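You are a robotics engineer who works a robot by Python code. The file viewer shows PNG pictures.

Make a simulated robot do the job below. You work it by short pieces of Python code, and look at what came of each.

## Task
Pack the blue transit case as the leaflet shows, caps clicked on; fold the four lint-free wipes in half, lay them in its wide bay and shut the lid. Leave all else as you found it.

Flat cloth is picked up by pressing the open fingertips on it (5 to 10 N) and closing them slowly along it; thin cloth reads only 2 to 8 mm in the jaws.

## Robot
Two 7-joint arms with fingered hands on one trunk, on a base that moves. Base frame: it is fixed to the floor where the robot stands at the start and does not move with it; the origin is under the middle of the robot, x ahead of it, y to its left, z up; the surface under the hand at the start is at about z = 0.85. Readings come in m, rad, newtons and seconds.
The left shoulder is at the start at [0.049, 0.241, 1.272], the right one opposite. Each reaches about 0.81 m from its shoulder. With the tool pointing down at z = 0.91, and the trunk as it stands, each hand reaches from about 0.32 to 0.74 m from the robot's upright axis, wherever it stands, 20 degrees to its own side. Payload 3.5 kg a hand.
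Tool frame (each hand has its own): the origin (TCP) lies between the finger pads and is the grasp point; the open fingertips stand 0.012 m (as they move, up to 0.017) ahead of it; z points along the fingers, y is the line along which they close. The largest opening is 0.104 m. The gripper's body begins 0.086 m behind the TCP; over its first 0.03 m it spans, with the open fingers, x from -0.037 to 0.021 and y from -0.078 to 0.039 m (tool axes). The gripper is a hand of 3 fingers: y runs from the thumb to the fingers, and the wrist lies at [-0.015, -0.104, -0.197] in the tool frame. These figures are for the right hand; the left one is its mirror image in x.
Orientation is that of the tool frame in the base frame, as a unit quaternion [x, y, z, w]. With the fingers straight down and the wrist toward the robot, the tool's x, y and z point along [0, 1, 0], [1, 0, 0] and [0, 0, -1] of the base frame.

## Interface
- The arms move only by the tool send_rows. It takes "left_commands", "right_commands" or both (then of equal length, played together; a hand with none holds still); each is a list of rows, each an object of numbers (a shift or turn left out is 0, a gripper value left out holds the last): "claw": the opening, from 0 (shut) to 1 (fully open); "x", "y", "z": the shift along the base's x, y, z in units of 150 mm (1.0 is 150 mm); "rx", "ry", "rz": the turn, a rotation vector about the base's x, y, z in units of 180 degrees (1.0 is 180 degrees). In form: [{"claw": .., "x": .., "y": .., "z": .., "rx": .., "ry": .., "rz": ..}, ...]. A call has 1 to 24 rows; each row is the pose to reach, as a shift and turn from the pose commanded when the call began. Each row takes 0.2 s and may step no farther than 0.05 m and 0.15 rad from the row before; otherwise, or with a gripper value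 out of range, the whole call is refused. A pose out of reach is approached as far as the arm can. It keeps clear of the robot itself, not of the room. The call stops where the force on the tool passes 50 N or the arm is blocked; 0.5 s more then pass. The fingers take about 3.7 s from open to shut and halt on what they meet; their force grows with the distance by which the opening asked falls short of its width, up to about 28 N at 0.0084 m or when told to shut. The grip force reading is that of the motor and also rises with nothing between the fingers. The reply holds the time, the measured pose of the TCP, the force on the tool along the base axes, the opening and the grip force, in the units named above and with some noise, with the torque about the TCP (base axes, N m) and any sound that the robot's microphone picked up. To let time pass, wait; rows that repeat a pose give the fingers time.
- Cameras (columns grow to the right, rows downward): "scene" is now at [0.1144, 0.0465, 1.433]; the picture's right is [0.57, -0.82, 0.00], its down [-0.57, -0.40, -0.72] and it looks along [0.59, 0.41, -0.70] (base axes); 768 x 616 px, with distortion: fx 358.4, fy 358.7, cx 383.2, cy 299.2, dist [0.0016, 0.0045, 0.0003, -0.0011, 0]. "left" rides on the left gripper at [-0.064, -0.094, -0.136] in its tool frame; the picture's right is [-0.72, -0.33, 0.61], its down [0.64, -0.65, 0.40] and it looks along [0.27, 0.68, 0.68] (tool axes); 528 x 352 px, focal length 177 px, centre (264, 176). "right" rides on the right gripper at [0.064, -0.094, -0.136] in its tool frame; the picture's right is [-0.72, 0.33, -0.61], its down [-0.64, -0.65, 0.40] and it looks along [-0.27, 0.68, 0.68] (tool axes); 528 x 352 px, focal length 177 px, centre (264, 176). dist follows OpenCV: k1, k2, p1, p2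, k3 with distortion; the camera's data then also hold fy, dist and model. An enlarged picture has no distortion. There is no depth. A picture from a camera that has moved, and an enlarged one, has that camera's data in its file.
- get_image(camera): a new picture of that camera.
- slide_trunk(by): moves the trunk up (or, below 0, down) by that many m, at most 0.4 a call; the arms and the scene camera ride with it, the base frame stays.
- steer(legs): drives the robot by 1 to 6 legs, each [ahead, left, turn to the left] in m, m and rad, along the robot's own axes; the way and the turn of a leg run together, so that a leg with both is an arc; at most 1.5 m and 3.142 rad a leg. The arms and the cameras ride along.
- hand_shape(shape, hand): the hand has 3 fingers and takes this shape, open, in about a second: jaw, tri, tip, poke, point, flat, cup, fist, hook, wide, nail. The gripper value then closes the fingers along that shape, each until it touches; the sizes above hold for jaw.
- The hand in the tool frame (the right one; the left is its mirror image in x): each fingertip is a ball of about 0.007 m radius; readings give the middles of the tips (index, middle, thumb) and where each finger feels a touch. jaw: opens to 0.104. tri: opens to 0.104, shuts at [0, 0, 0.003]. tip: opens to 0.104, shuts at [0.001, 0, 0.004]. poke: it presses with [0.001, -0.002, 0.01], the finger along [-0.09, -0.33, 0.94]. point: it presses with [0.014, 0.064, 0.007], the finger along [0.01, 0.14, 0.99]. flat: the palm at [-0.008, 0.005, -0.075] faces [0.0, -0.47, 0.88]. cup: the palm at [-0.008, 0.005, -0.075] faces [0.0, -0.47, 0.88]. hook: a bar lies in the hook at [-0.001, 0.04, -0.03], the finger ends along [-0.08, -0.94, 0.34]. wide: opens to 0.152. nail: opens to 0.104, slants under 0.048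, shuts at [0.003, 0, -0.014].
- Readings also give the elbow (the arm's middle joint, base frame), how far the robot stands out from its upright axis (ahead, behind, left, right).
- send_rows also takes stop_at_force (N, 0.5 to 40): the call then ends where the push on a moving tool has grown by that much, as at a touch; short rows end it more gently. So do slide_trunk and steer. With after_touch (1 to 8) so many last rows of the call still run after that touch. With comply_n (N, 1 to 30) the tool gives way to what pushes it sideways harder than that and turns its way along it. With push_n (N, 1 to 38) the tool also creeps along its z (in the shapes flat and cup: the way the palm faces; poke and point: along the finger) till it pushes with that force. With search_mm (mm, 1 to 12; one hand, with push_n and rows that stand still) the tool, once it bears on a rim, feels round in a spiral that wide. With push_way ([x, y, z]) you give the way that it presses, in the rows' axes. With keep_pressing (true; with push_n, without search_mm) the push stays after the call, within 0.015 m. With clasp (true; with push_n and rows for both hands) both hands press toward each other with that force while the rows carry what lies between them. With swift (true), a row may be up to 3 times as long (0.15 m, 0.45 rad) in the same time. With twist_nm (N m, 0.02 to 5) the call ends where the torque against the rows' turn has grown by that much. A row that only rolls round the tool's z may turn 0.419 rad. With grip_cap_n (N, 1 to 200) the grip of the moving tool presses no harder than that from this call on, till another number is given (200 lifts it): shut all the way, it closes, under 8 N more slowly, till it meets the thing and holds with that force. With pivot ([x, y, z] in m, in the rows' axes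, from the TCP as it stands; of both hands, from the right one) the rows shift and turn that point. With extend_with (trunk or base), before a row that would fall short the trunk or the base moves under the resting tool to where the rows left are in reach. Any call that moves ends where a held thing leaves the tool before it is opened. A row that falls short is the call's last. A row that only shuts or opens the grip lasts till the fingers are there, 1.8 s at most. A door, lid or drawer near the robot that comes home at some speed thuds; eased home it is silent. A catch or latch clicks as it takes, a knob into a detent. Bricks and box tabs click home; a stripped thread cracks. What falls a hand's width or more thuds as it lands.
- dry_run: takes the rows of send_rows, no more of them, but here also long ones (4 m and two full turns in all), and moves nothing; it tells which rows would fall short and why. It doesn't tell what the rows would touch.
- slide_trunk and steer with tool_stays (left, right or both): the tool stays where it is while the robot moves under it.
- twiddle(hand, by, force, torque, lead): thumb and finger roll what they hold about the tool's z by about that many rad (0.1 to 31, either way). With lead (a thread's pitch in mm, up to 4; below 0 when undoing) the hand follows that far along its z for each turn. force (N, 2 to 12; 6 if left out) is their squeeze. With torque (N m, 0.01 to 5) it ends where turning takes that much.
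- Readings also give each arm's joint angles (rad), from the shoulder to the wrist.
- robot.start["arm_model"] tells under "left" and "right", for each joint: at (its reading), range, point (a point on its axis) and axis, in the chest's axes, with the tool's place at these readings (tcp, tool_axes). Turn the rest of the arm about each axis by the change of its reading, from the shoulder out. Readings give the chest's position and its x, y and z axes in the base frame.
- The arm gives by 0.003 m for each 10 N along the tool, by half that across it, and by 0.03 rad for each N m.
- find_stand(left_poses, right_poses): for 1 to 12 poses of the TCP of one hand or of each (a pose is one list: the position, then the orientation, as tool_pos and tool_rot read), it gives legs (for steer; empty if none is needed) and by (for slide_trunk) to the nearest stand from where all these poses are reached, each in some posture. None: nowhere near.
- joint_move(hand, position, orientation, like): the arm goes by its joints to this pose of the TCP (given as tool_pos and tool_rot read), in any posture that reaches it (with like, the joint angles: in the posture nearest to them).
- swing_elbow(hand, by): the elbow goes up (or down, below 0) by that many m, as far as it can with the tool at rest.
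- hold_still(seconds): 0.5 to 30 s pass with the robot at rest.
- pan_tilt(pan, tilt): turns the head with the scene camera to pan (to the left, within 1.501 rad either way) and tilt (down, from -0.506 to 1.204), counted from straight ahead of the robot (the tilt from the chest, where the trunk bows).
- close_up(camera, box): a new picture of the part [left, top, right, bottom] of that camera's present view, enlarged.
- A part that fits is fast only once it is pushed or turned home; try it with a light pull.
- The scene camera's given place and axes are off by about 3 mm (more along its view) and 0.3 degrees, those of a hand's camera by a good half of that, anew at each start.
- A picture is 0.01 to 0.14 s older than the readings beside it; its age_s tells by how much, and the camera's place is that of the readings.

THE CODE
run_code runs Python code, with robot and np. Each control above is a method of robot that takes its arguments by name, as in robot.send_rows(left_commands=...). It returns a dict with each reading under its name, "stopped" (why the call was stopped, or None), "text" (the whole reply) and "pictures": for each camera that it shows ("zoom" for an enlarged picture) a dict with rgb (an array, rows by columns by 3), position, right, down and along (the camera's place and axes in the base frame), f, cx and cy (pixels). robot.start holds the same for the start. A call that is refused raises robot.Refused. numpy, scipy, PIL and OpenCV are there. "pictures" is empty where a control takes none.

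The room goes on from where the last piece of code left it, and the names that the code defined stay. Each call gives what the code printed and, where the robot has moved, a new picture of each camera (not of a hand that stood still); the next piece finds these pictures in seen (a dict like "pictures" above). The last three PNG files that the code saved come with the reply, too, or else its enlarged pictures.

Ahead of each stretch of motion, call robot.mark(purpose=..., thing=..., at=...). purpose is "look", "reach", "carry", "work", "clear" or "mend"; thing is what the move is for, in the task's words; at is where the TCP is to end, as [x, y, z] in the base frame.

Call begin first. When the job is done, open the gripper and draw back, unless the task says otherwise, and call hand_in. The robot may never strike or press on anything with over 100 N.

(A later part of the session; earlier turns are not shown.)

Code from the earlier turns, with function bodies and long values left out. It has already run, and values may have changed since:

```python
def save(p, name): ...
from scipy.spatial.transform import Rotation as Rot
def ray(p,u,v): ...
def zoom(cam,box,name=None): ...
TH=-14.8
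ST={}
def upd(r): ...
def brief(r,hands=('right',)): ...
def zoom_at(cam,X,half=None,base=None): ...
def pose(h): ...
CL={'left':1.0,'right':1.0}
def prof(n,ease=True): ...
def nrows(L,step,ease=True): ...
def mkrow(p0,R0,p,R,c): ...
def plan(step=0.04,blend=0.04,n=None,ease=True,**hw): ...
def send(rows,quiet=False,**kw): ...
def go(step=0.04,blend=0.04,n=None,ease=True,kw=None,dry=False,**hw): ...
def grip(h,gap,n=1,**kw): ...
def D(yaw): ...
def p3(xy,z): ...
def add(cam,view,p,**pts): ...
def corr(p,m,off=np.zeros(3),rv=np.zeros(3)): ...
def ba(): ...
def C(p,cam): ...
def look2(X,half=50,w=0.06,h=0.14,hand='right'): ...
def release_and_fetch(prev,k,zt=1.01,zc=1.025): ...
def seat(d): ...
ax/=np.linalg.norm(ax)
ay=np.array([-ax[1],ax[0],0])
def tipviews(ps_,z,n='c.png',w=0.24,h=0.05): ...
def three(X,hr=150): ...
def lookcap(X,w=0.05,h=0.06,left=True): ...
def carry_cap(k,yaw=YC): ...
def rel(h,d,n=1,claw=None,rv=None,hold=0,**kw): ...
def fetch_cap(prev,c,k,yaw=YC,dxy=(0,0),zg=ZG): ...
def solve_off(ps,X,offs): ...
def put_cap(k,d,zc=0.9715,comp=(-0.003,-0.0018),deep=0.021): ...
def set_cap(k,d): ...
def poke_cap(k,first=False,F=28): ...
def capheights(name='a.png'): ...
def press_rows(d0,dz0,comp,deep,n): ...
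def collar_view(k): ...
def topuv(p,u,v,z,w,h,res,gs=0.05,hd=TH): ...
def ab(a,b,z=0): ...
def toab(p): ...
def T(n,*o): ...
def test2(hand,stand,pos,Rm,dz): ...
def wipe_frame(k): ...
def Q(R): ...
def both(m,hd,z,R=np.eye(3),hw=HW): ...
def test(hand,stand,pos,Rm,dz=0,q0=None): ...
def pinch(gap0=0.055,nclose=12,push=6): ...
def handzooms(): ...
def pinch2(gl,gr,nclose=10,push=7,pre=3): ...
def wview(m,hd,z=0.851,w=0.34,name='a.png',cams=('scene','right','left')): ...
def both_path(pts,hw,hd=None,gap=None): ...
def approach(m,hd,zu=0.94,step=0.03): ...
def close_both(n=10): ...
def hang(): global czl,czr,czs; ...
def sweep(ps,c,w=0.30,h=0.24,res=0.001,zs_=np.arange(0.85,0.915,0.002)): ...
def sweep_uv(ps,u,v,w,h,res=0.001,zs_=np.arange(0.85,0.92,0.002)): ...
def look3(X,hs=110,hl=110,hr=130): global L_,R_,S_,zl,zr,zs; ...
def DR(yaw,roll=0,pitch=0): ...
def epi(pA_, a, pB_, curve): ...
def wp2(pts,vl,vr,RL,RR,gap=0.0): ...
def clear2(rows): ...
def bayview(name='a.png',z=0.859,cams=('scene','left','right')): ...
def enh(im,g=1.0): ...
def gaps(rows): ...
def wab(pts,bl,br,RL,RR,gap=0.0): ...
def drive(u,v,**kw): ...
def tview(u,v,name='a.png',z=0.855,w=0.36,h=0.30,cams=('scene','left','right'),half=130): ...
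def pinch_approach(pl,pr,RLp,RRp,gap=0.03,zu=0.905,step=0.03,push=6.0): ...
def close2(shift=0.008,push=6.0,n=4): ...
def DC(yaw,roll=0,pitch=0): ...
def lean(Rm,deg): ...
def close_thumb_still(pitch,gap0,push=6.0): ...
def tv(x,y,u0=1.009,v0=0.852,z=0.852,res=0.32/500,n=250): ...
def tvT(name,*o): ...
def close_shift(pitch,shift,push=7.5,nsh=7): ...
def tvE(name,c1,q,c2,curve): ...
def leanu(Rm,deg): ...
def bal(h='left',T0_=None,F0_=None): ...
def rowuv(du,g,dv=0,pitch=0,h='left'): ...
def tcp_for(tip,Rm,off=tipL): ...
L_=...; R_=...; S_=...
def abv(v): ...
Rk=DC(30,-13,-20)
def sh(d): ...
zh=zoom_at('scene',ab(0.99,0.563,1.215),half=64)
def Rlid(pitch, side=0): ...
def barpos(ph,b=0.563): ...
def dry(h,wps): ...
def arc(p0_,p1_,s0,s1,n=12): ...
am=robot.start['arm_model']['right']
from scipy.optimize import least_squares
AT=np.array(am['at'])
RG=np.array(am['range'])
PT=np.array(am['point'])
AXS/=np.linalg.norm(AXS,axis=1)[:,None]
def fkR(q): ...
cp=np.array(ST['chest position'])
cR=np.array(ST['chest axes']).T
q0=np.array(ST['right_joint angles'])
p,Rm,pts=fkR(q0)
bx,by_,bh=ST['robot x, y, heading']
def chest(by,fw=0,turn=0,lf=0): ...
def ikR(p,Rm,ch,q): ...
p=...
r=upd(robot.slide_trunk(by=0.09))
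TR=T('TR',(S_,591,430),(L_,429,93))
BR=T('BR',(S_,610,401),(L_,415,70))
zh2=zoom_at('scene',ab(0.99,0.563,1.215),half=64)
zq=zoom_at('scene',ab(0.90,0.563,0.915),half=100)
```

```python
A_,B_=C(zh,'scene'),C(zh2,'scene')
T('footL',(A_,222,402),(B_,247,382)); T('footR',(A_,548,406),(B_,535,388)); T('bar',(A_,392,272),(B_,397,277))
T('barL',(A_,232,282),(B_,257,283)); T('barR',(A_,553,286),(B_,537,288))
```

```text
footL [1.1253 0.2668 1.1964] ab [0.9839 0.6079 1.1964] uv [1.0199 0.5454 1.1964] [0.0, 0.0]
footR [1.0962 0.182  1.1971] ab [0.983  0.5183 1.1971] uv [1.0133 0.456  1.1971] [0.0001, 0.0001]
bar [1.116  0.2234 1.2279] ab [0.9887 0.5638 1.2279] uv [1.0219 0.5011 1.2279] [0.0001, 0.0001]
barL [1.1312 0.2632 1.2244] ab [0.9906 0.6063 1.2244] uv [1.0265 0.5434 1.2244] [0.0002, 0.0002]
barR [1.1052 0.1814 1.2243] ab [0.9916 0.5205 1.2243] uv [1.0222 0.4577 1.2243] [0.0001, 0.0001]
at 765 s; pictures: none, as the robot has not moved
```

```python
HNG=np.array([0.903,0.914]); B0=np.array([0.989,1.228])
RR=np.linalg.norm(B0-HNG); PH0=np.degrees(np.arctan2(*(B0-HNG)[::-1])); print(RR,PH0)
Rg=Rlid(35,5); bar=barpos(PH0)
pre=bar-Rg[:,2]*0.075
robot.mark(purpose='reach',thing='lid handle of the blue transit case',at=bar.tolist())
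rows=plan(step=0.042,blend=0.06,right=[(ab(0.69,0.485,1.04),Rk,None),(ab(0.85,0.55,1.27),Rlid(28,5),None),(pre,Rg,None)],left=[(ab(0.655,0.74,1.07),None,0.03),(ab(0.57,0.92,1.03),DC(-35,0,5),0.104)])
for w in rows['right']: w.pop('claw')
c=clear2(rows); print(len(c),c)
d=robot.dry_run(right_commands=rows['right'],left_commands=rows['left']); print(d['text'])
if min(c)>0.07 and 'every row is in reach' in d['text']:
    r=send(rows)
    r=upd(robot.hand_shape(shape='jaw',hand='right')); CL['right']=1.0; brief(r)
    look3(bar,hs=80,hl=110,hr=90)
```

```text
0.32556412578783916 74.6831401791233
14 [0.151, 0.143, 0.143, 0.16, 0.186, 0.217, 0.25, 0.286, 0.323, 0.359, 0.384, 0.413, 0.437, 0.449]
every row is in reach
left fingertips at the last pose, as now bent (base frame): [[0.835, 0.677, 1.028], [0.848, 0.687, 1.028], [0.821, 0.705, 1.026]]
right fingertips at the last pose, as now bent (base frame): [[1.076, 0.232, 1.288], [1.04, 0.228, 1.325], [1.049, 0.241, 1.322]]
t=768.5 stop=None | right pos [1.0724 0.2305 1.2906] F [-0.3  1.3  0.5] T [-0.07  0.   -0.21] gap 0.0000 gf 0.0 | left pos [0.83   0.6929 1.0308] F [-0.7 -0.8  0.4] T [ 0.15 -0.09  0.09] gap 0.1012 gf 0.0
t=769.4 stop=None | right pos [1.0727 0.2305 1.2896] F [0.  1.4 0.6] T [-0.08  0.03 -0.24] gap 0.0972 gf 0.0
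at 770 s; pictures: scene, right, left, a.png, b.png, c.png
```

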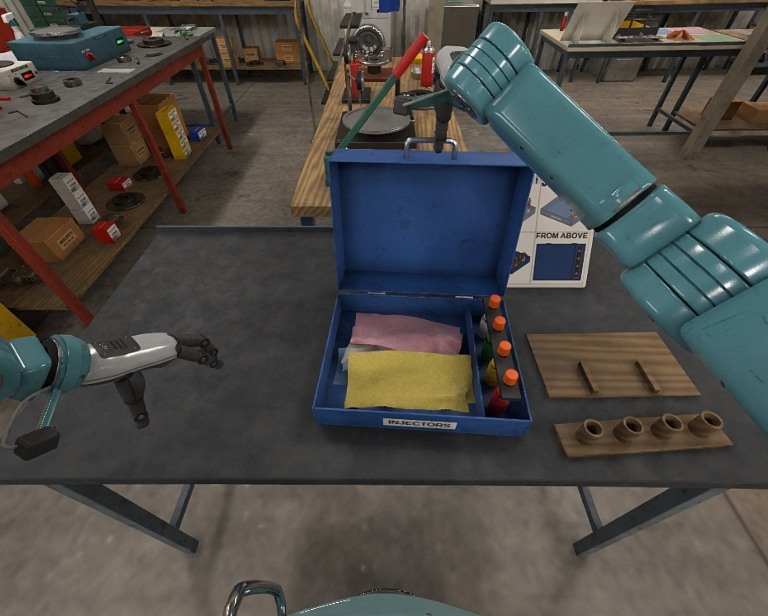

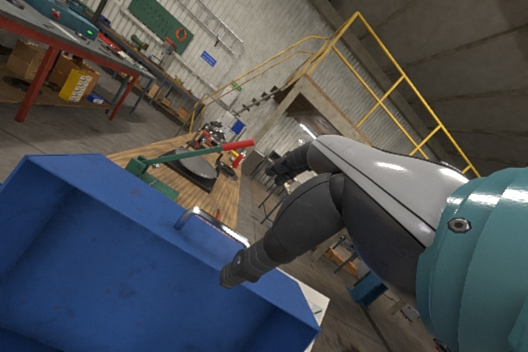

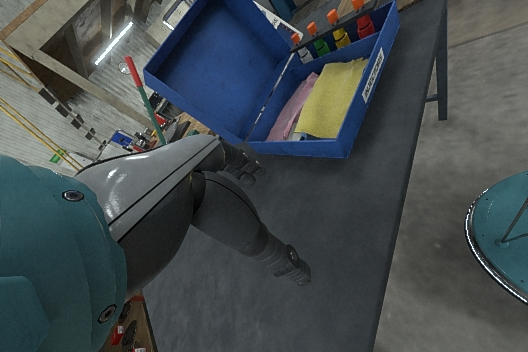

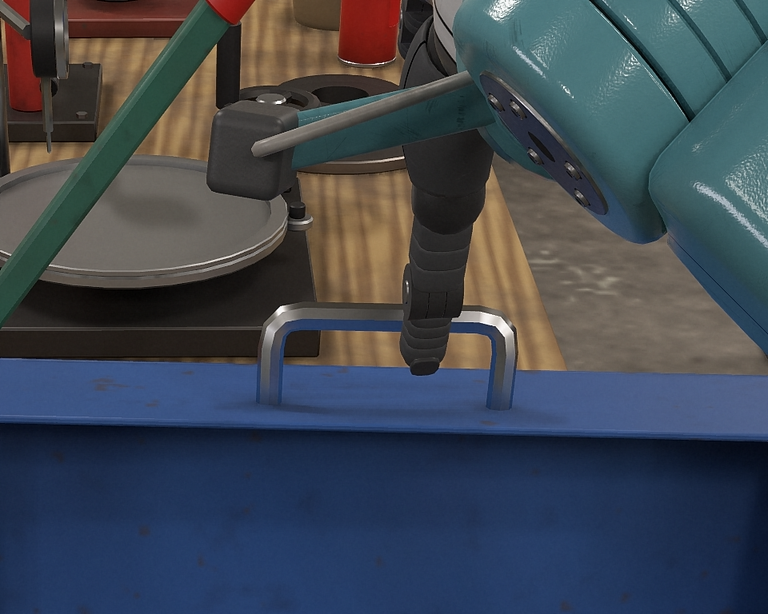

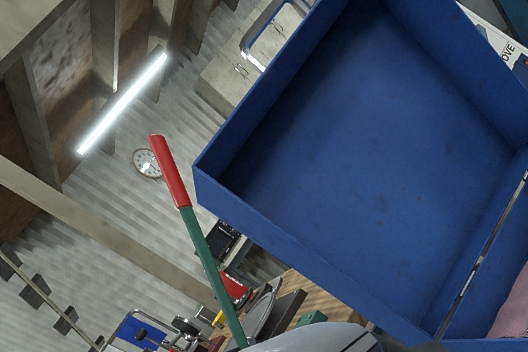

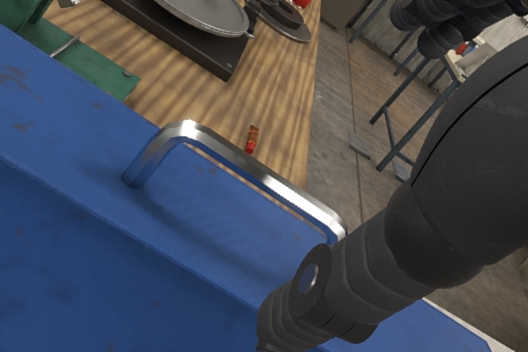

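```python
T('barL',(S_,280,319),(R_,183,134),(L_,248,44)); T('footL',(S_,269,402),(R_,133,180))
# bar axis: intersect the two planes through the bar's centre line
def planeN(p,a,b):
    o,d1=ray(p,*a); o,d2=ray(p,*b); n=np.cross(d1,d2); return o,n/np.linalg.norm(n)
o1,n1=planeN(S_,(310,317),(475,321)); o2,n2=planeN(R_,(205,141),(315,211))
for b in (0.54,0.563,0.585):
    X=np.linalg.solve(np.array([n1,n2,ay]),np.array([n1@o1,n2@o2,b+(ab(0,0,0)@np.array(ay))])); print(toab(X))
z1=zoom_at('scene',ab(0.76,0.56,0.9),half=125); save(z1,'a.png')
z2=zoom_at('left',ab(0.76,0.42,0.93),half=70); save(z2,'b.png')
z3=zoom('scene',[490,150,640,290]); save(z3,'c.png')
```

```text
barL [1.1265 0.2615 1.2257] ab [0.9867 0.6033 1.2257] uv [1.0224 0.5406 1.2257] [0.0025, 0.0005, 0.0022]
footL [1.1284 0.2654 1.1948] ab [0.9872 0.6076 1.1948] uv [1.0232 0.5449 1.1948] [0.0005, 0.0005]
[0.9937 0.54   1.2255]
[0.9912 0.563  1.2265]
[0.9889 0.585  1.2275]
at 770 s; pictures: a.png, b.png, c.png
```

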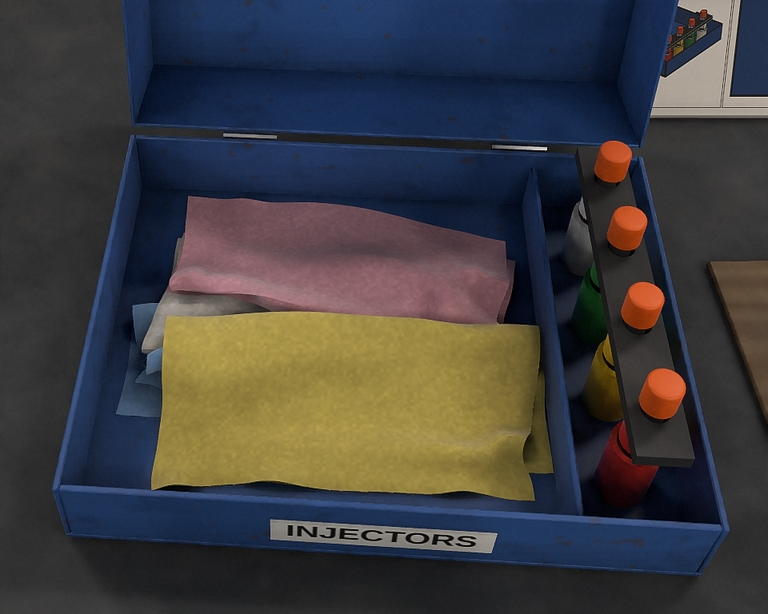

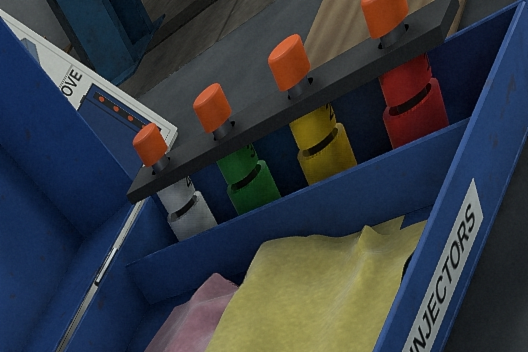

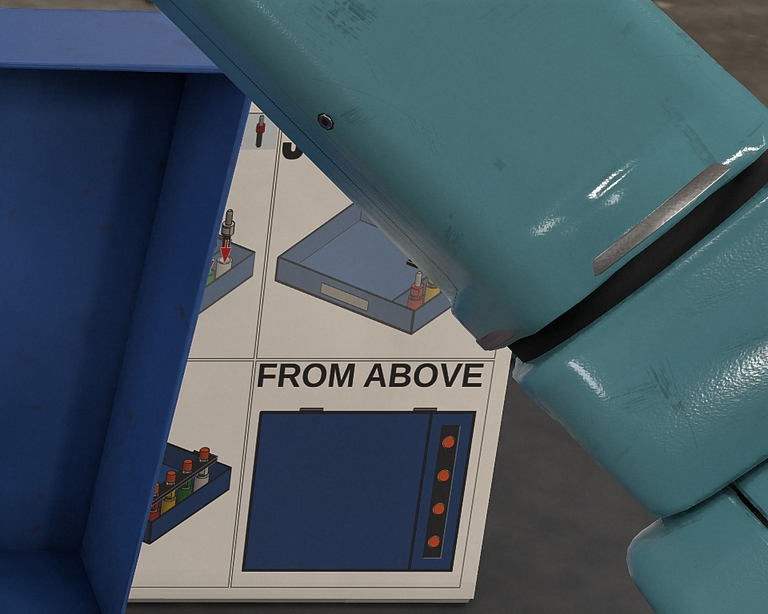

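```python
B0=np.array([0.990,1.227]); RR=np.linalg.norm(B0-HNG); PH0=np.degrees(np.arctan2(*(B0-HNG)[::-1])); bar=barpos(PH0)
tg=bar+Rg[:,2]*0.002
rows=plan(n=13,right=[(tg,Rg,0.028)])
for i,w in enumerate(rows['right']): w['claw']=float(max(0.028,0.097-0.0062*(i+1))/0.104)
r=send(rows)
print(toab(pose('right')[0]),ST['right_fingertips'])
look3(bar,hs=64,hl=70,hr=70)
```

```text
t=773.0 stop=None | right pos [1.118  0.2223 1.226 ] F [ 0.1  0.8 -0.1] T [-0.05 -0.05 -0.14] gap 0.0281 gf 0.0
[0.9909 0.5634 1.226 ] [[0.0058, 0.0199, 0.004], [-0.0101, 0.0197, 0.0042], [-0.0001, -0.0217, 0.003]]
at 773 s; pictures: scene, right, a.png, b.png, c.png
```

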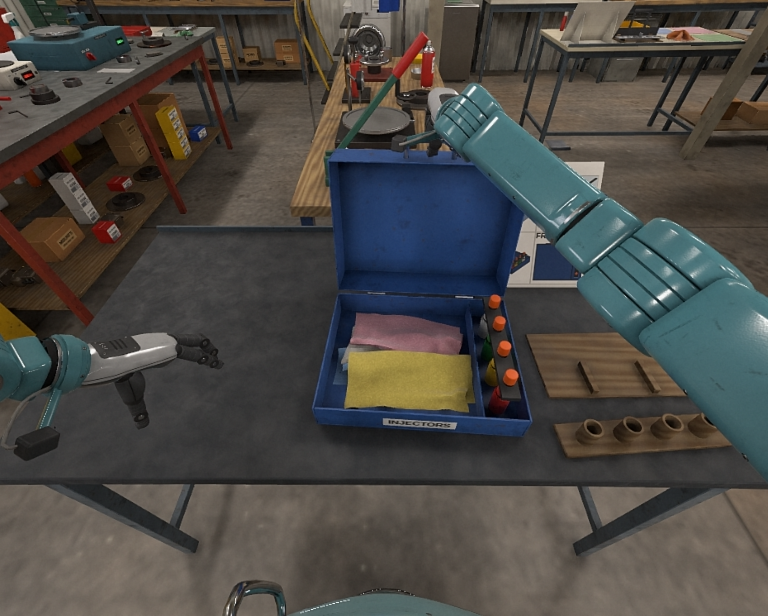

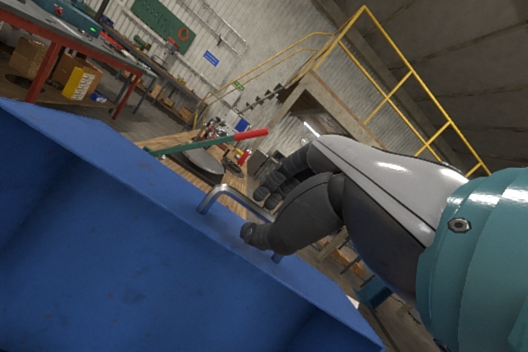

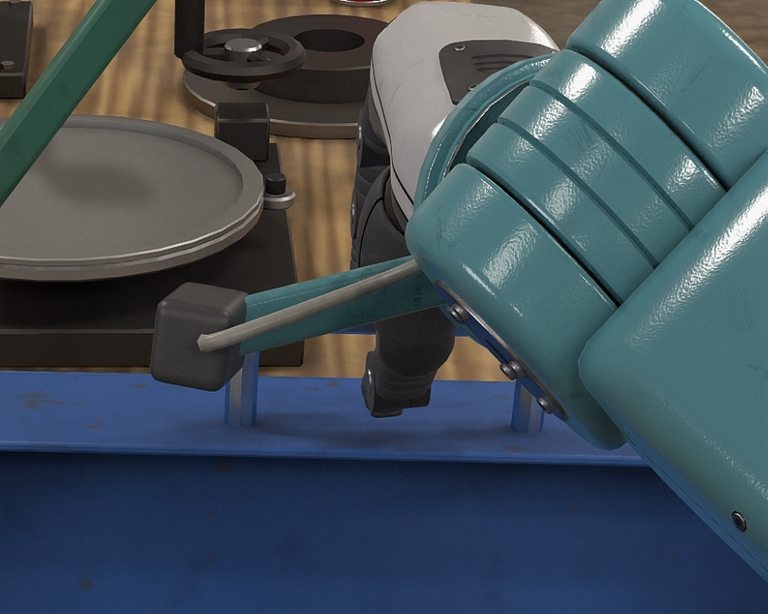

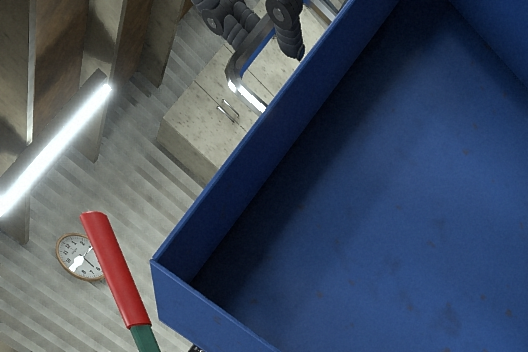

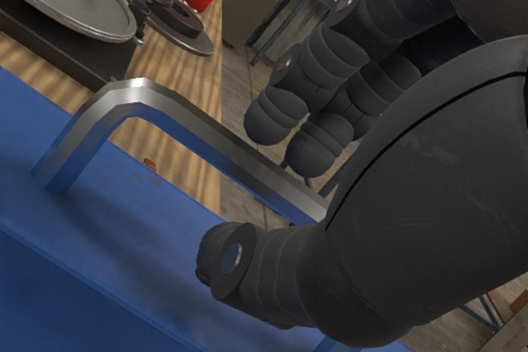

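```python
r=grip('right',0.0,n=1,grip_cap_n=16)
print(ST['right_fingertips'])
look3(bar,hs=64,hl=70,hr=70)
wps=arc(35,60,5,10); print(dry('right',wps))
```

```text
t=774.8 stop=None | right pos [1.1192 0.2216 1.2228] F [1.9 1.2 0.6] T [-0.09 -0.04 -0.24] gap 0.0036 gf 15.5 | right_touch: [[0.0063, 0.005, -0.0004], [-0.0111, 0.0042, -0.0015], [0.001, -0.0032, -0.0018]]
[[0.0064, 0.008, 0.002], [-0.0108, 0.0056, 0.003], [0.0004, -0.0066, 0.0024]]
every row is in reach
right fingertips at the last pose, as now bent (base frame): [[0.733, 0.357, 0.943], [0.729, 0.34, 0.94], [0.724, 0.353, 0.93]]
at 775 s; pictures: scene, right, a.png, b.png, c.png
```

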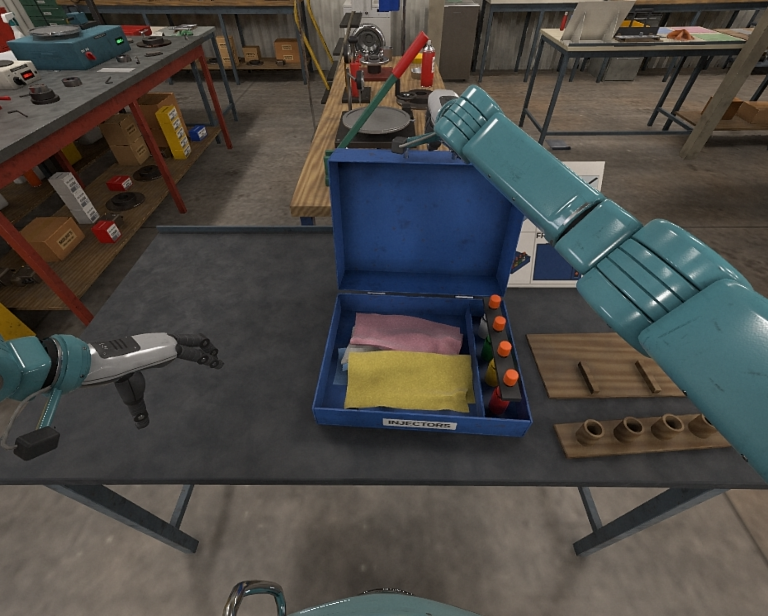

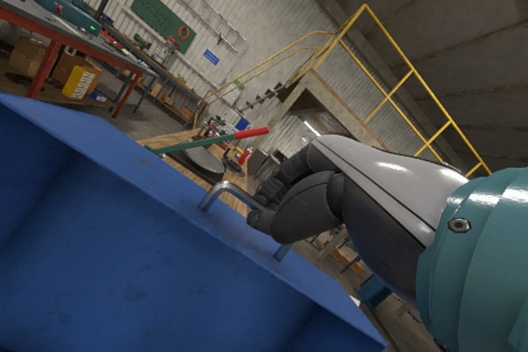

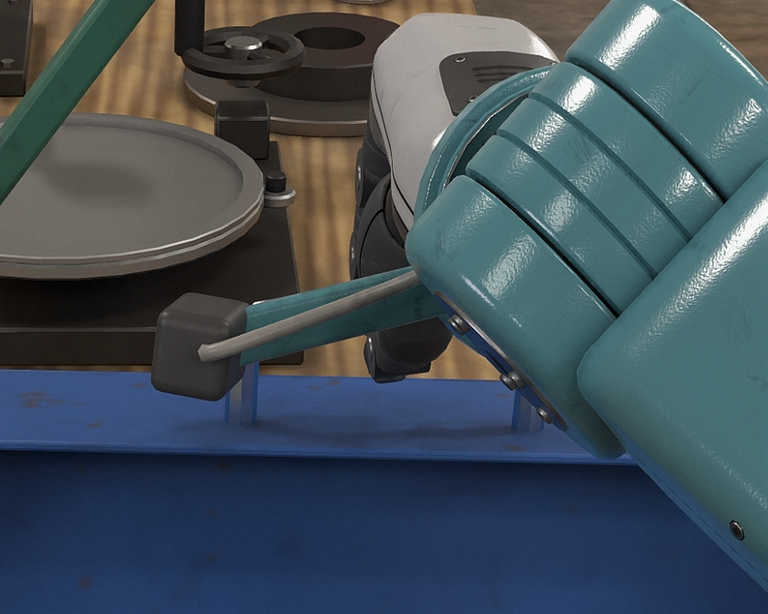

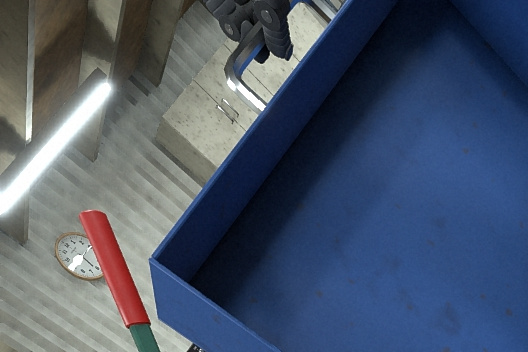

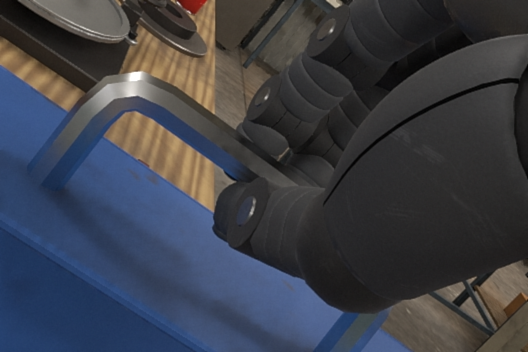

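```python
p,Rm=pose('right'); boff=Rm.T@(bar-p); print(boff)
def lidpose(dphi):
    tt=np.clip((dphi/102-0.25)/0.75,0,1); Rm=Rlid(35+25*tt,5+5*tt)
    return barpos(PH0+dphi)-Rm@boff,Rm
def lidrows(d0,d1,n):
    p0,R0=pose('right')
    return [mkrow(p0,R0,*lidpose(d0+(d1-d0)*t),0.0) for t in prof(n,True)]
robot.mark(purpose='work',thing='shut the lid of the blue transit case',at=lidpose(101)[0].tolist())
rows=lidrows(0,58,16)
P_=np.array([[w[k]*0.15 for k in 'xyz'] for w in rows]); print(np.linalg.norm(np.diff(np.vstack([[0,0,0],P_]),axis=0),axis=1).round(3))
r=send({'right':rows})
print(toab(pose('right')[0]),toab(lidpose(58)[0]),ST['right_fingertips'])
look3(barpos(PH0+58),hs=100,hl=90,hr=70)
z3=zoom('scene',[430,140,630,300]); save(z3,'a.png')
```

```text
[ 0.0004  0.0005 -0.0047]
[0.012 0.022 0.022 0.022 0.022 0.022 0.022 0.022 0.022 0.022 0.022 0.022 0.022 0.022 0.017 0.008]
t=778.4 stop=None | right pos [0.8325 0.3166 1.15  ] F [10.9  0.7 -7. ] T [-0.04  0.12 -0.3 ] gap 0.0025 gf 15.7 | right_touch: [[0.0064, 0.0047, -0.0022], [-0.0113, 0.0037, -0.0034], [0.0005, -0.0029, -0.0037]]
[0.6903 0.5629 1.15  ] [0.6867 0.5632 1.15  ] [[0.006, 0.0067, 0.0025], [-0.0114, 0.0048, 0.0031], [0.0004, -0.0055, 0.0025]]
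at 778 s; pictures: scene, right, b.png, c.png, a.png
```

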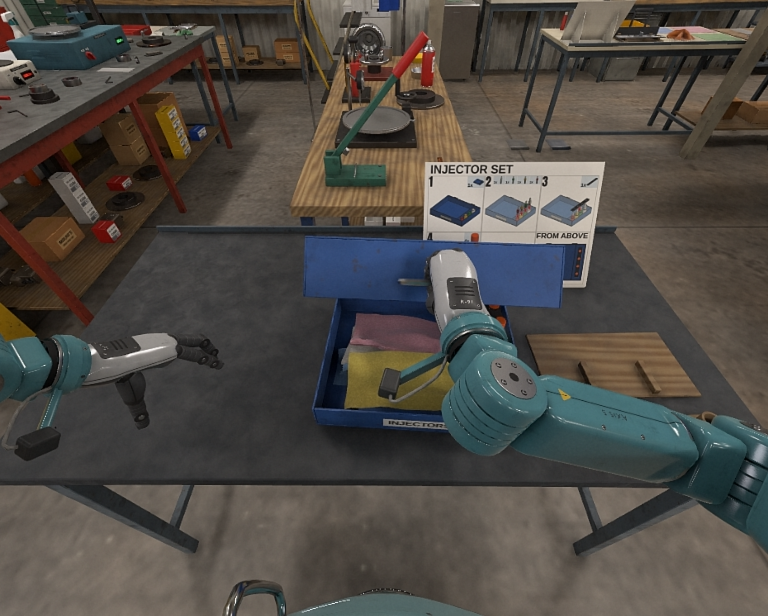

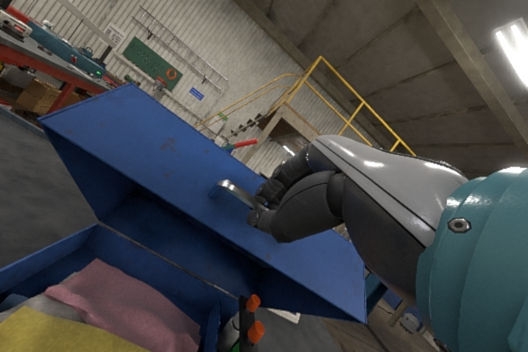

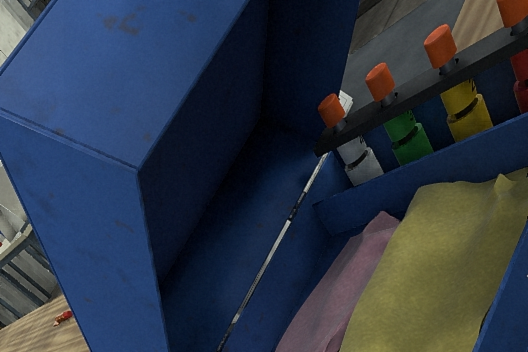

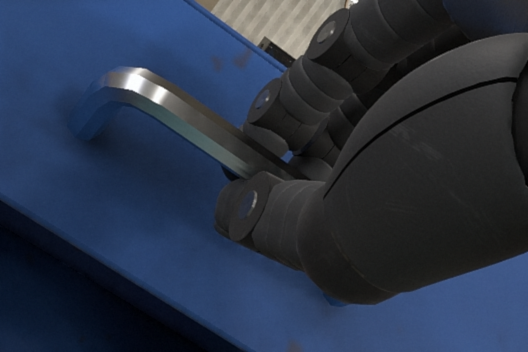

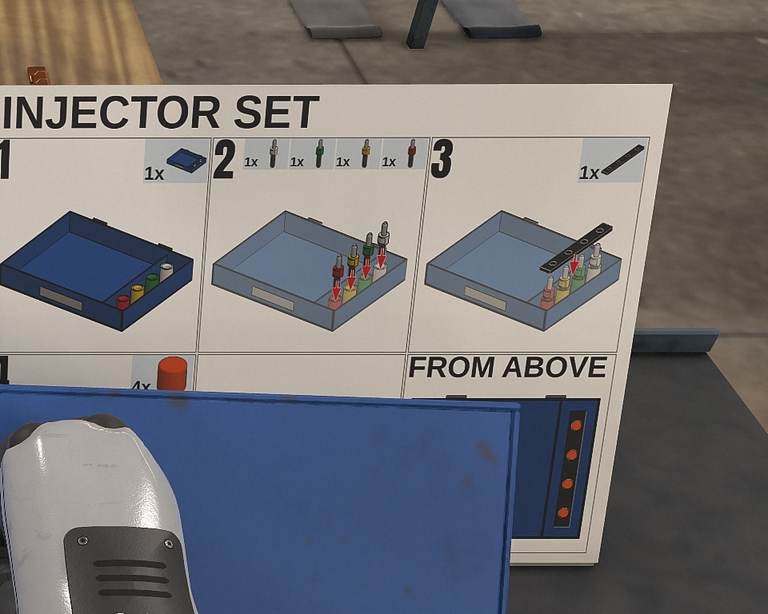

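```python
pc,Rc=lidpose(58)   # commanded pose
def lidpose2(dphi):
    tt=np.clip((dphi/102-0.25)/0.75,0,1); Rm=Rlid(35+25*tt,5+5*tt)
    ph=np.radians(PH0+dphi); Rr=RR-0.0015
    B=ab(HNG[0]+Rr*np.cos(ph),0.563,HNG[1]+Rr*np.sin(ph))
    return B-Rm@np.array([0.0004,0.0005,-0.007]),Rm
rows=[mkrow(pc,Rc,*lidpose2(58+(94-58)*t),0.0) for t in prof(12,True)]
d=robot.dry_run(right_commands=rows); print(d['text'], lidpose2(94)[0])
if 'every row is in reach' in d['text']:
    r=send({'right':rows})
    print(toab(pose('right')[0]),toab(lidpose2(94)[0]),ST['right_fingertips'])
    look3(ab(0.62,0.58,0.93),hs=130,hl=90,hr=130)
```

```text
every row is in reach
right fingertips at the last pose, as now bent (base frame): [[0.746, 0.353, 0.982], [0.741, 0.337, 0.979], [0.737, 0.35, 0.971]] [0.7393 0.3485 0.9745]
t=781.3 stop=None | right pos [0.7415 0.3477 0.9795] F [6.5 1.5 0.5] T [ 0.02  0.17 -0.45] gap 0.0025 gf 14.9 | right_touch: [[0.0045, 0.0051, -0.0041], None, [-0.0001, -0.0015, -0.0035]]
[0.5941 0.5637 0.9795] [0.5918 0.5638 0.9745] [[0.0049, 0.0058, 0.0029], [-0.0107, 0.0022, 0.0023], [-0.0003, -0.0039, 0.0012]]
at 781 s; pictures: scene, right, a.png, b.png, c.png
```

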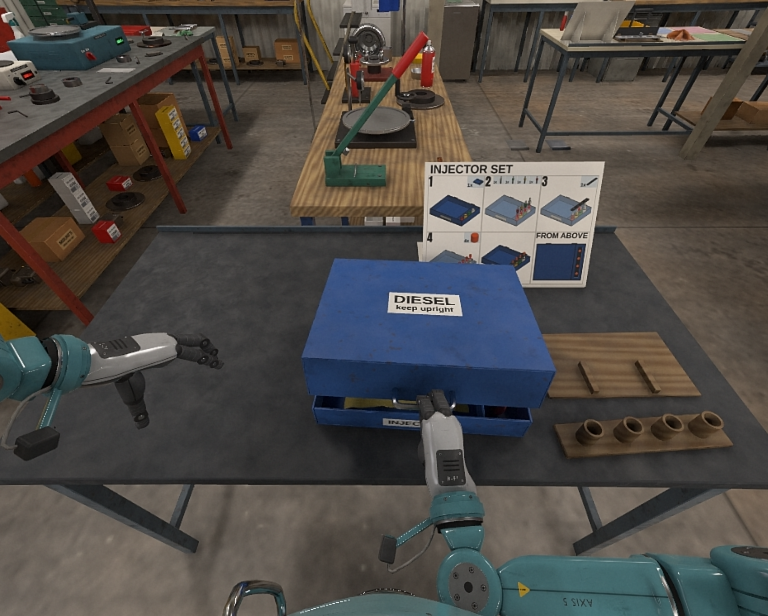

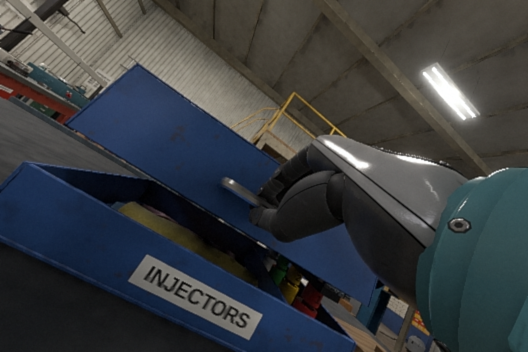

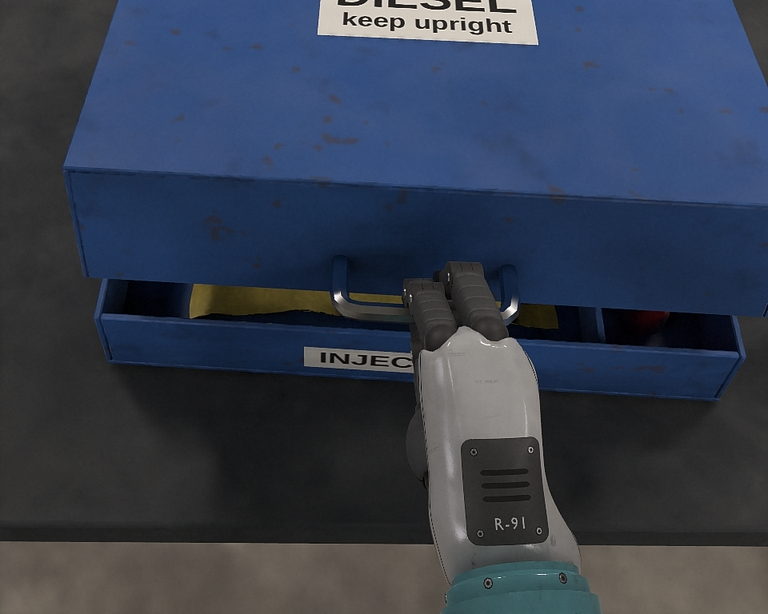

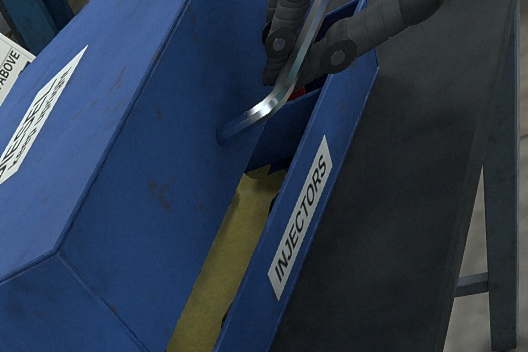

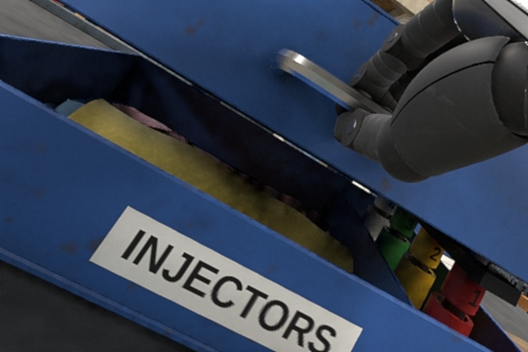

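```python
pc,Rc=lidpose2(94)
rows=[]
for d_ in (95.5,97,98.5,99.7,100.6,101.3,101.9,102.5,103.1):
    p_,R_k=lidpose2(d_); rows.append(mkrow(pc,Rc,p_+0.0015*np.array(ax)*min(1,(d_-94)/3),R_k,0.0))
d=robot.dry_run(right_commands=rows); print(d['text'])
if 'every row is in reach' in d['text']:
    r=send({'right':rows},stop_at_force=7)
    print(r['text'][-400:] if False else [ (k,r[k]) for k in r if 'sound' in k or 'heard' in k])
    print(toab(pose('right')[0]),ST['right_fingertips'])
    look3(ab(0.62,0.58,0.92),hs=130,hl=90,hr=130)
```

```text
every row is in reach
right fingertips at the last pose, as now bent (base frame): [[0.74, 0.354, 0.931], [0.735, 0.339, 0.927], [0.733, 0.351, 0.923]]
t=784.1 stop=None | right pos [0.736  0.3499 0.9315] F [3.6 1.2 6.7] T [ 0.05  0.18 -0.4 ] gap 0.0014 gf 16.1 | right_touch: [[0.0067, 0.01, -0.0106], None, None]
[]
[0.5882 0.5641 0.9315] [[0.0047, 0.0075, 0.0043], [-0.0103, 0.0033, 0.0023], [0.0, -0.002, 0.0]]
at 784 s; pictures: scene, right, a.png, b.png, c.png
```

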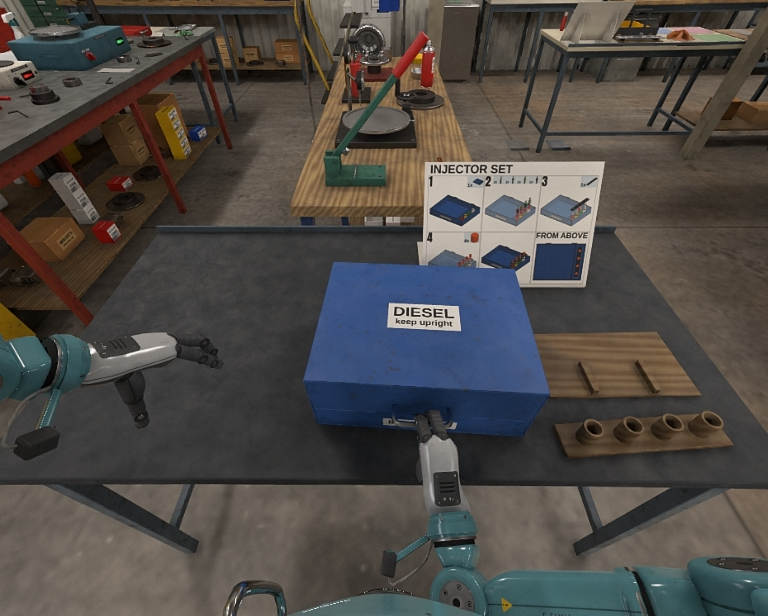

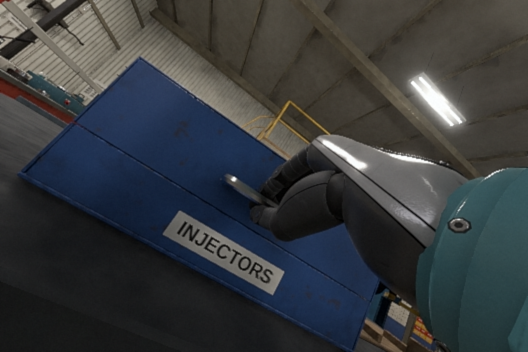

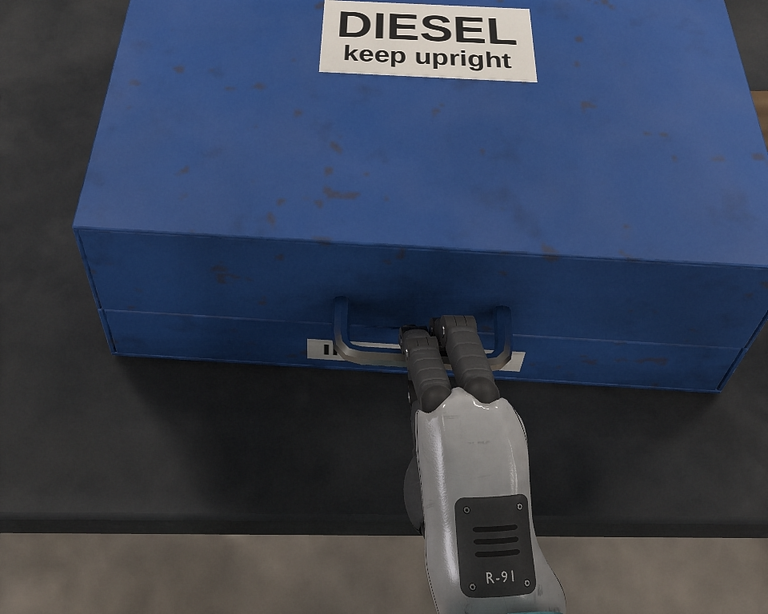

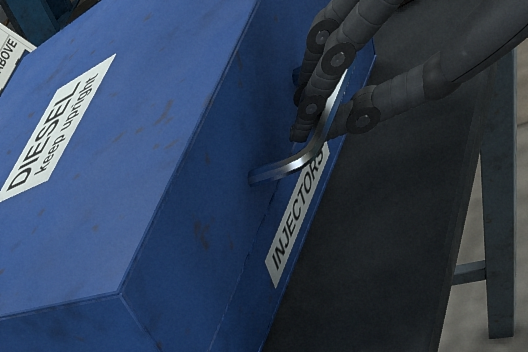

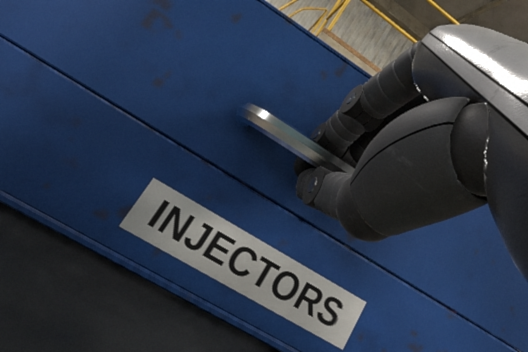

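```python
print(r['text'])
z1=zoom_at('right',ab(0.614,0.64,0.912),half=44); save(z1,'a.png')
z2=zoom_at('left',ab(0.65,0.747,0.912),half=50); save(z2,'b.png')
z3=zoom_at('scene',ab(0.614,0.70,0.912),half=64); save(z3,'c.png')
```

```text
time: 784.1
left_tool_pos: [0.8305, 0.6929, 1.0306]
left_tool_rot: [0.949, 0.314, 0.012, 0.043]
left_ft_force: [0.2, -0.8, 0.0]
left_wrist_torque: [0.12, 0.02, 0.02]
left_finger_gap: 0.1015
left_gripper_force: 0.1
left_shape: jaw
left_fingertips: [[-0.0071, 0.0583, 0.0029], [0.0111, 0.0577, 0.0039], [-0.0003, -0.0594, 0.0014]]
left_joint angles: [0.234, 1.461, -0.553, 2.196, 1.23, -0.609, 0.047]
left_elbow: [0.594, 1.005, 1.289]
right_tool_pos: [0.736, 0.3499, 0.9315]
right_tool_rot: [0.674, 0.535, 0.358, 0.363]
right_ft_force: [3.6, 1.2, 6.7]
right_wrist_torque: [0.05, 0.18, -0.4]
right_finger_gap: 0.0014
right_gripper_force: 16.1
right_shape: jaw
right_fingertips: [[0.0047, 0.0075, 0.0043], [-0.0103, 0.0033, 0.0023], [0.0, -0.002, 0.0]]
right_touch: [[0.0067, 0.01, -0.0106], -, -]
right_joint angles: [0.384, 0.429, -1.641, 1.623, -1.421, -1.503, 2.059]
right_elbow: [0.427, 0.14, 1.062]
right joints allow a turn about the tool's z of: [1.745, -4.887]
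trunk travel left (down, up): [-0.428, 0.326]
robot x, y, heading: [0.3868, 0.5036, -0.259]
stands out: [0.45, 0.24, 0.61, 0.4]
chest position: [0.4049, 0.4974, 1.3334]
chest axes: [[0.9655, -0.2558, -0.0484], [0.2561, 0.9667, 0.0], [0.0468, -0.0124, 0.9988]]
head pan, tilt: [0.002, 0.799]
at 784 s; pictures: a.png, b.png, c.png
```

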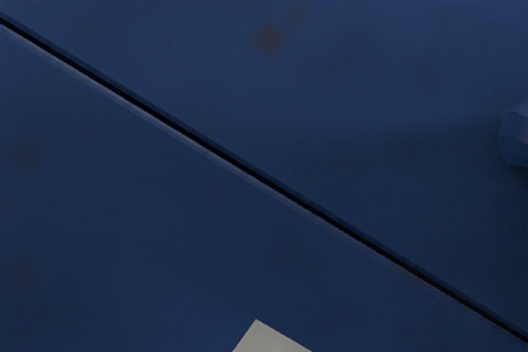

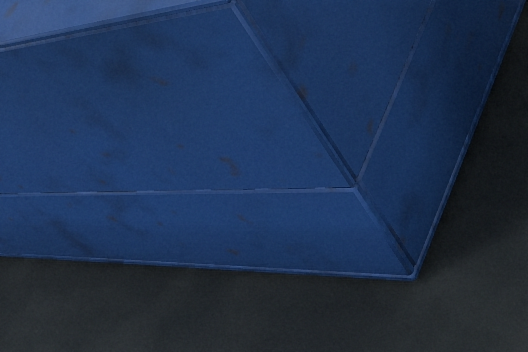

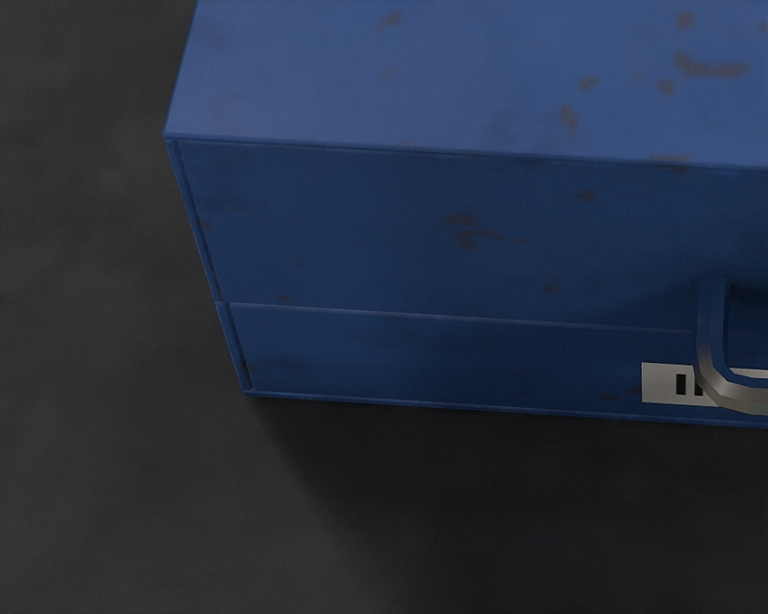

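```python
p,Rm=pose('right')
p1=p-Rm[:,2]*0.036+Rm[:,1]*0.003
for end,Re in [(ab(0.54,0.40,1.08),DC(25,0,25)),(ab(0.52,0.32,1.08),DC(25,0,20)),(ab(0.55,0.28,1.08),DC(20,0,10))]:
    rows=plan(step=0.03,blend=0.015,right=[(p1,Rm,None),(ab(0.548,0.50,0.99),Rlid(52,20),None),(end,Re,None)])
    print(len(rows['right']),robot.dry_run(right_commands=rows['right'])['text'])
```

```text
12 right hand would fall short: row 8, 9, 10, 11, 12 (row 8: joint 4 at its end (1 is at the shoulder); short by 0.004 m and 0.017 rad; the last pose is in reach with the trunk moved by 0.1 m; with extend_with the robot looks for a place from which the rows are in reach)
right fingertips at the last pose, as now bent (base frame): [[0.644, 0.216, 1.075], [0.642, 0.199, 1.075], [0.635, 0.21, 1.074]]
13 right hand would fall short: row 9, 10, 11, 12, 13 (row 9: joint 4 at its end (1 is at the shoulder); short by 0.026 m and 0.087 rad; the last pose is in reach with the trunk moved by 0.1 m; with extend_with the robot looks for a place from which the rows are in reach)
right fingertips at the last pose, as now bent (base frame): [[0.6, 0.146, 1.074], [0.597, 0.13, 1.074], [0.591, 0.14, 1.075]]
14 right hand would fall short: row 9, 10, 11, 12, 13, 14 (row 9: joint 4 at its end (1 is at the shoulder); short by 0.025 m and 0.087 rad; the last pose is in reach with the trunk moved by 0.05 m; with extend_with the robot looks for a place from which the rows are in reach)
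right fingertips at the last pose, as now bent (base frame): [[0.616, 0.098, 1.072], [0.612, 0.082, 1.074], [0.606, 0.093, 1.075]]
at 784 s; pictures: scene
```

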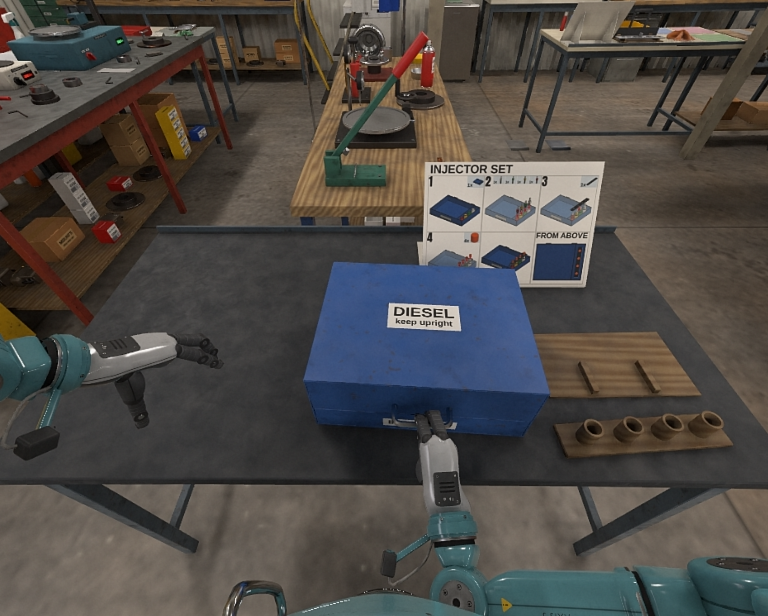

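```python
p,Rm=pose('right')
p1=p-Rm[:,2]*0.042+Rm[:,1]*0.003
robot.mark(purpose='clear',thing='lid handle of the blue transit case',at=(p1-0.15*np.array([np.cos(TH),np.sin(TH),0])).tolist())
rows=[mkrow(p,Rm,p,Rm,0.026/0.104)]
rows+=[mkrow(p,Rm,p+(p1-p)*t,Rm,(0.026+0.03*t)/0.104) for t in (0.12,0.3,0.5,0.7,0.88,1.0)]
d=robot.dry_run(right_commands=rows); print(d['text'])
if 'every row is in reach' in d['text']:
    r=send({'right':rows[:1]},grip_cap_n=200)
    if r['right_finger_gap']>0.018:
        r=send({'right':rows[1:]})
    print(toab(pose('right')[0]),ST['right_fingertips'])
    look3(ab(0.60,0.58,0.93),hs=130,hl=90,hr=130)
```

```text
every row is in reach
right fingertips at the last pose, as now bent (base frame): [[0.706, 0.358, 0.954], [0.7, 0.343, 0.95], [0.698, 0.355, 0.948]]
t=786.0 stop=None | right pos [0.736  0.3499 0.9314] F [0.6 2.  1.2] T [ 0.    0.1  -0.37] gap 0.0256 gf 0.0
t=787.5 stop=None | right pos [0.6989 0.3542 0.9497] F [1.5 1.7 0.5] T [-0.01  0.01 -0.34] gap 0.0536 gf 0.1
[0.5516 0.5564 0.9497] [[0.0051, 0.0343, 0.0043], [-0.0108, 0.0348, 0.0037], [-0.0008, -0.0355, 0.0028]]
at 787 s; pictures: scene, right, a.png, b.png, c.png
```

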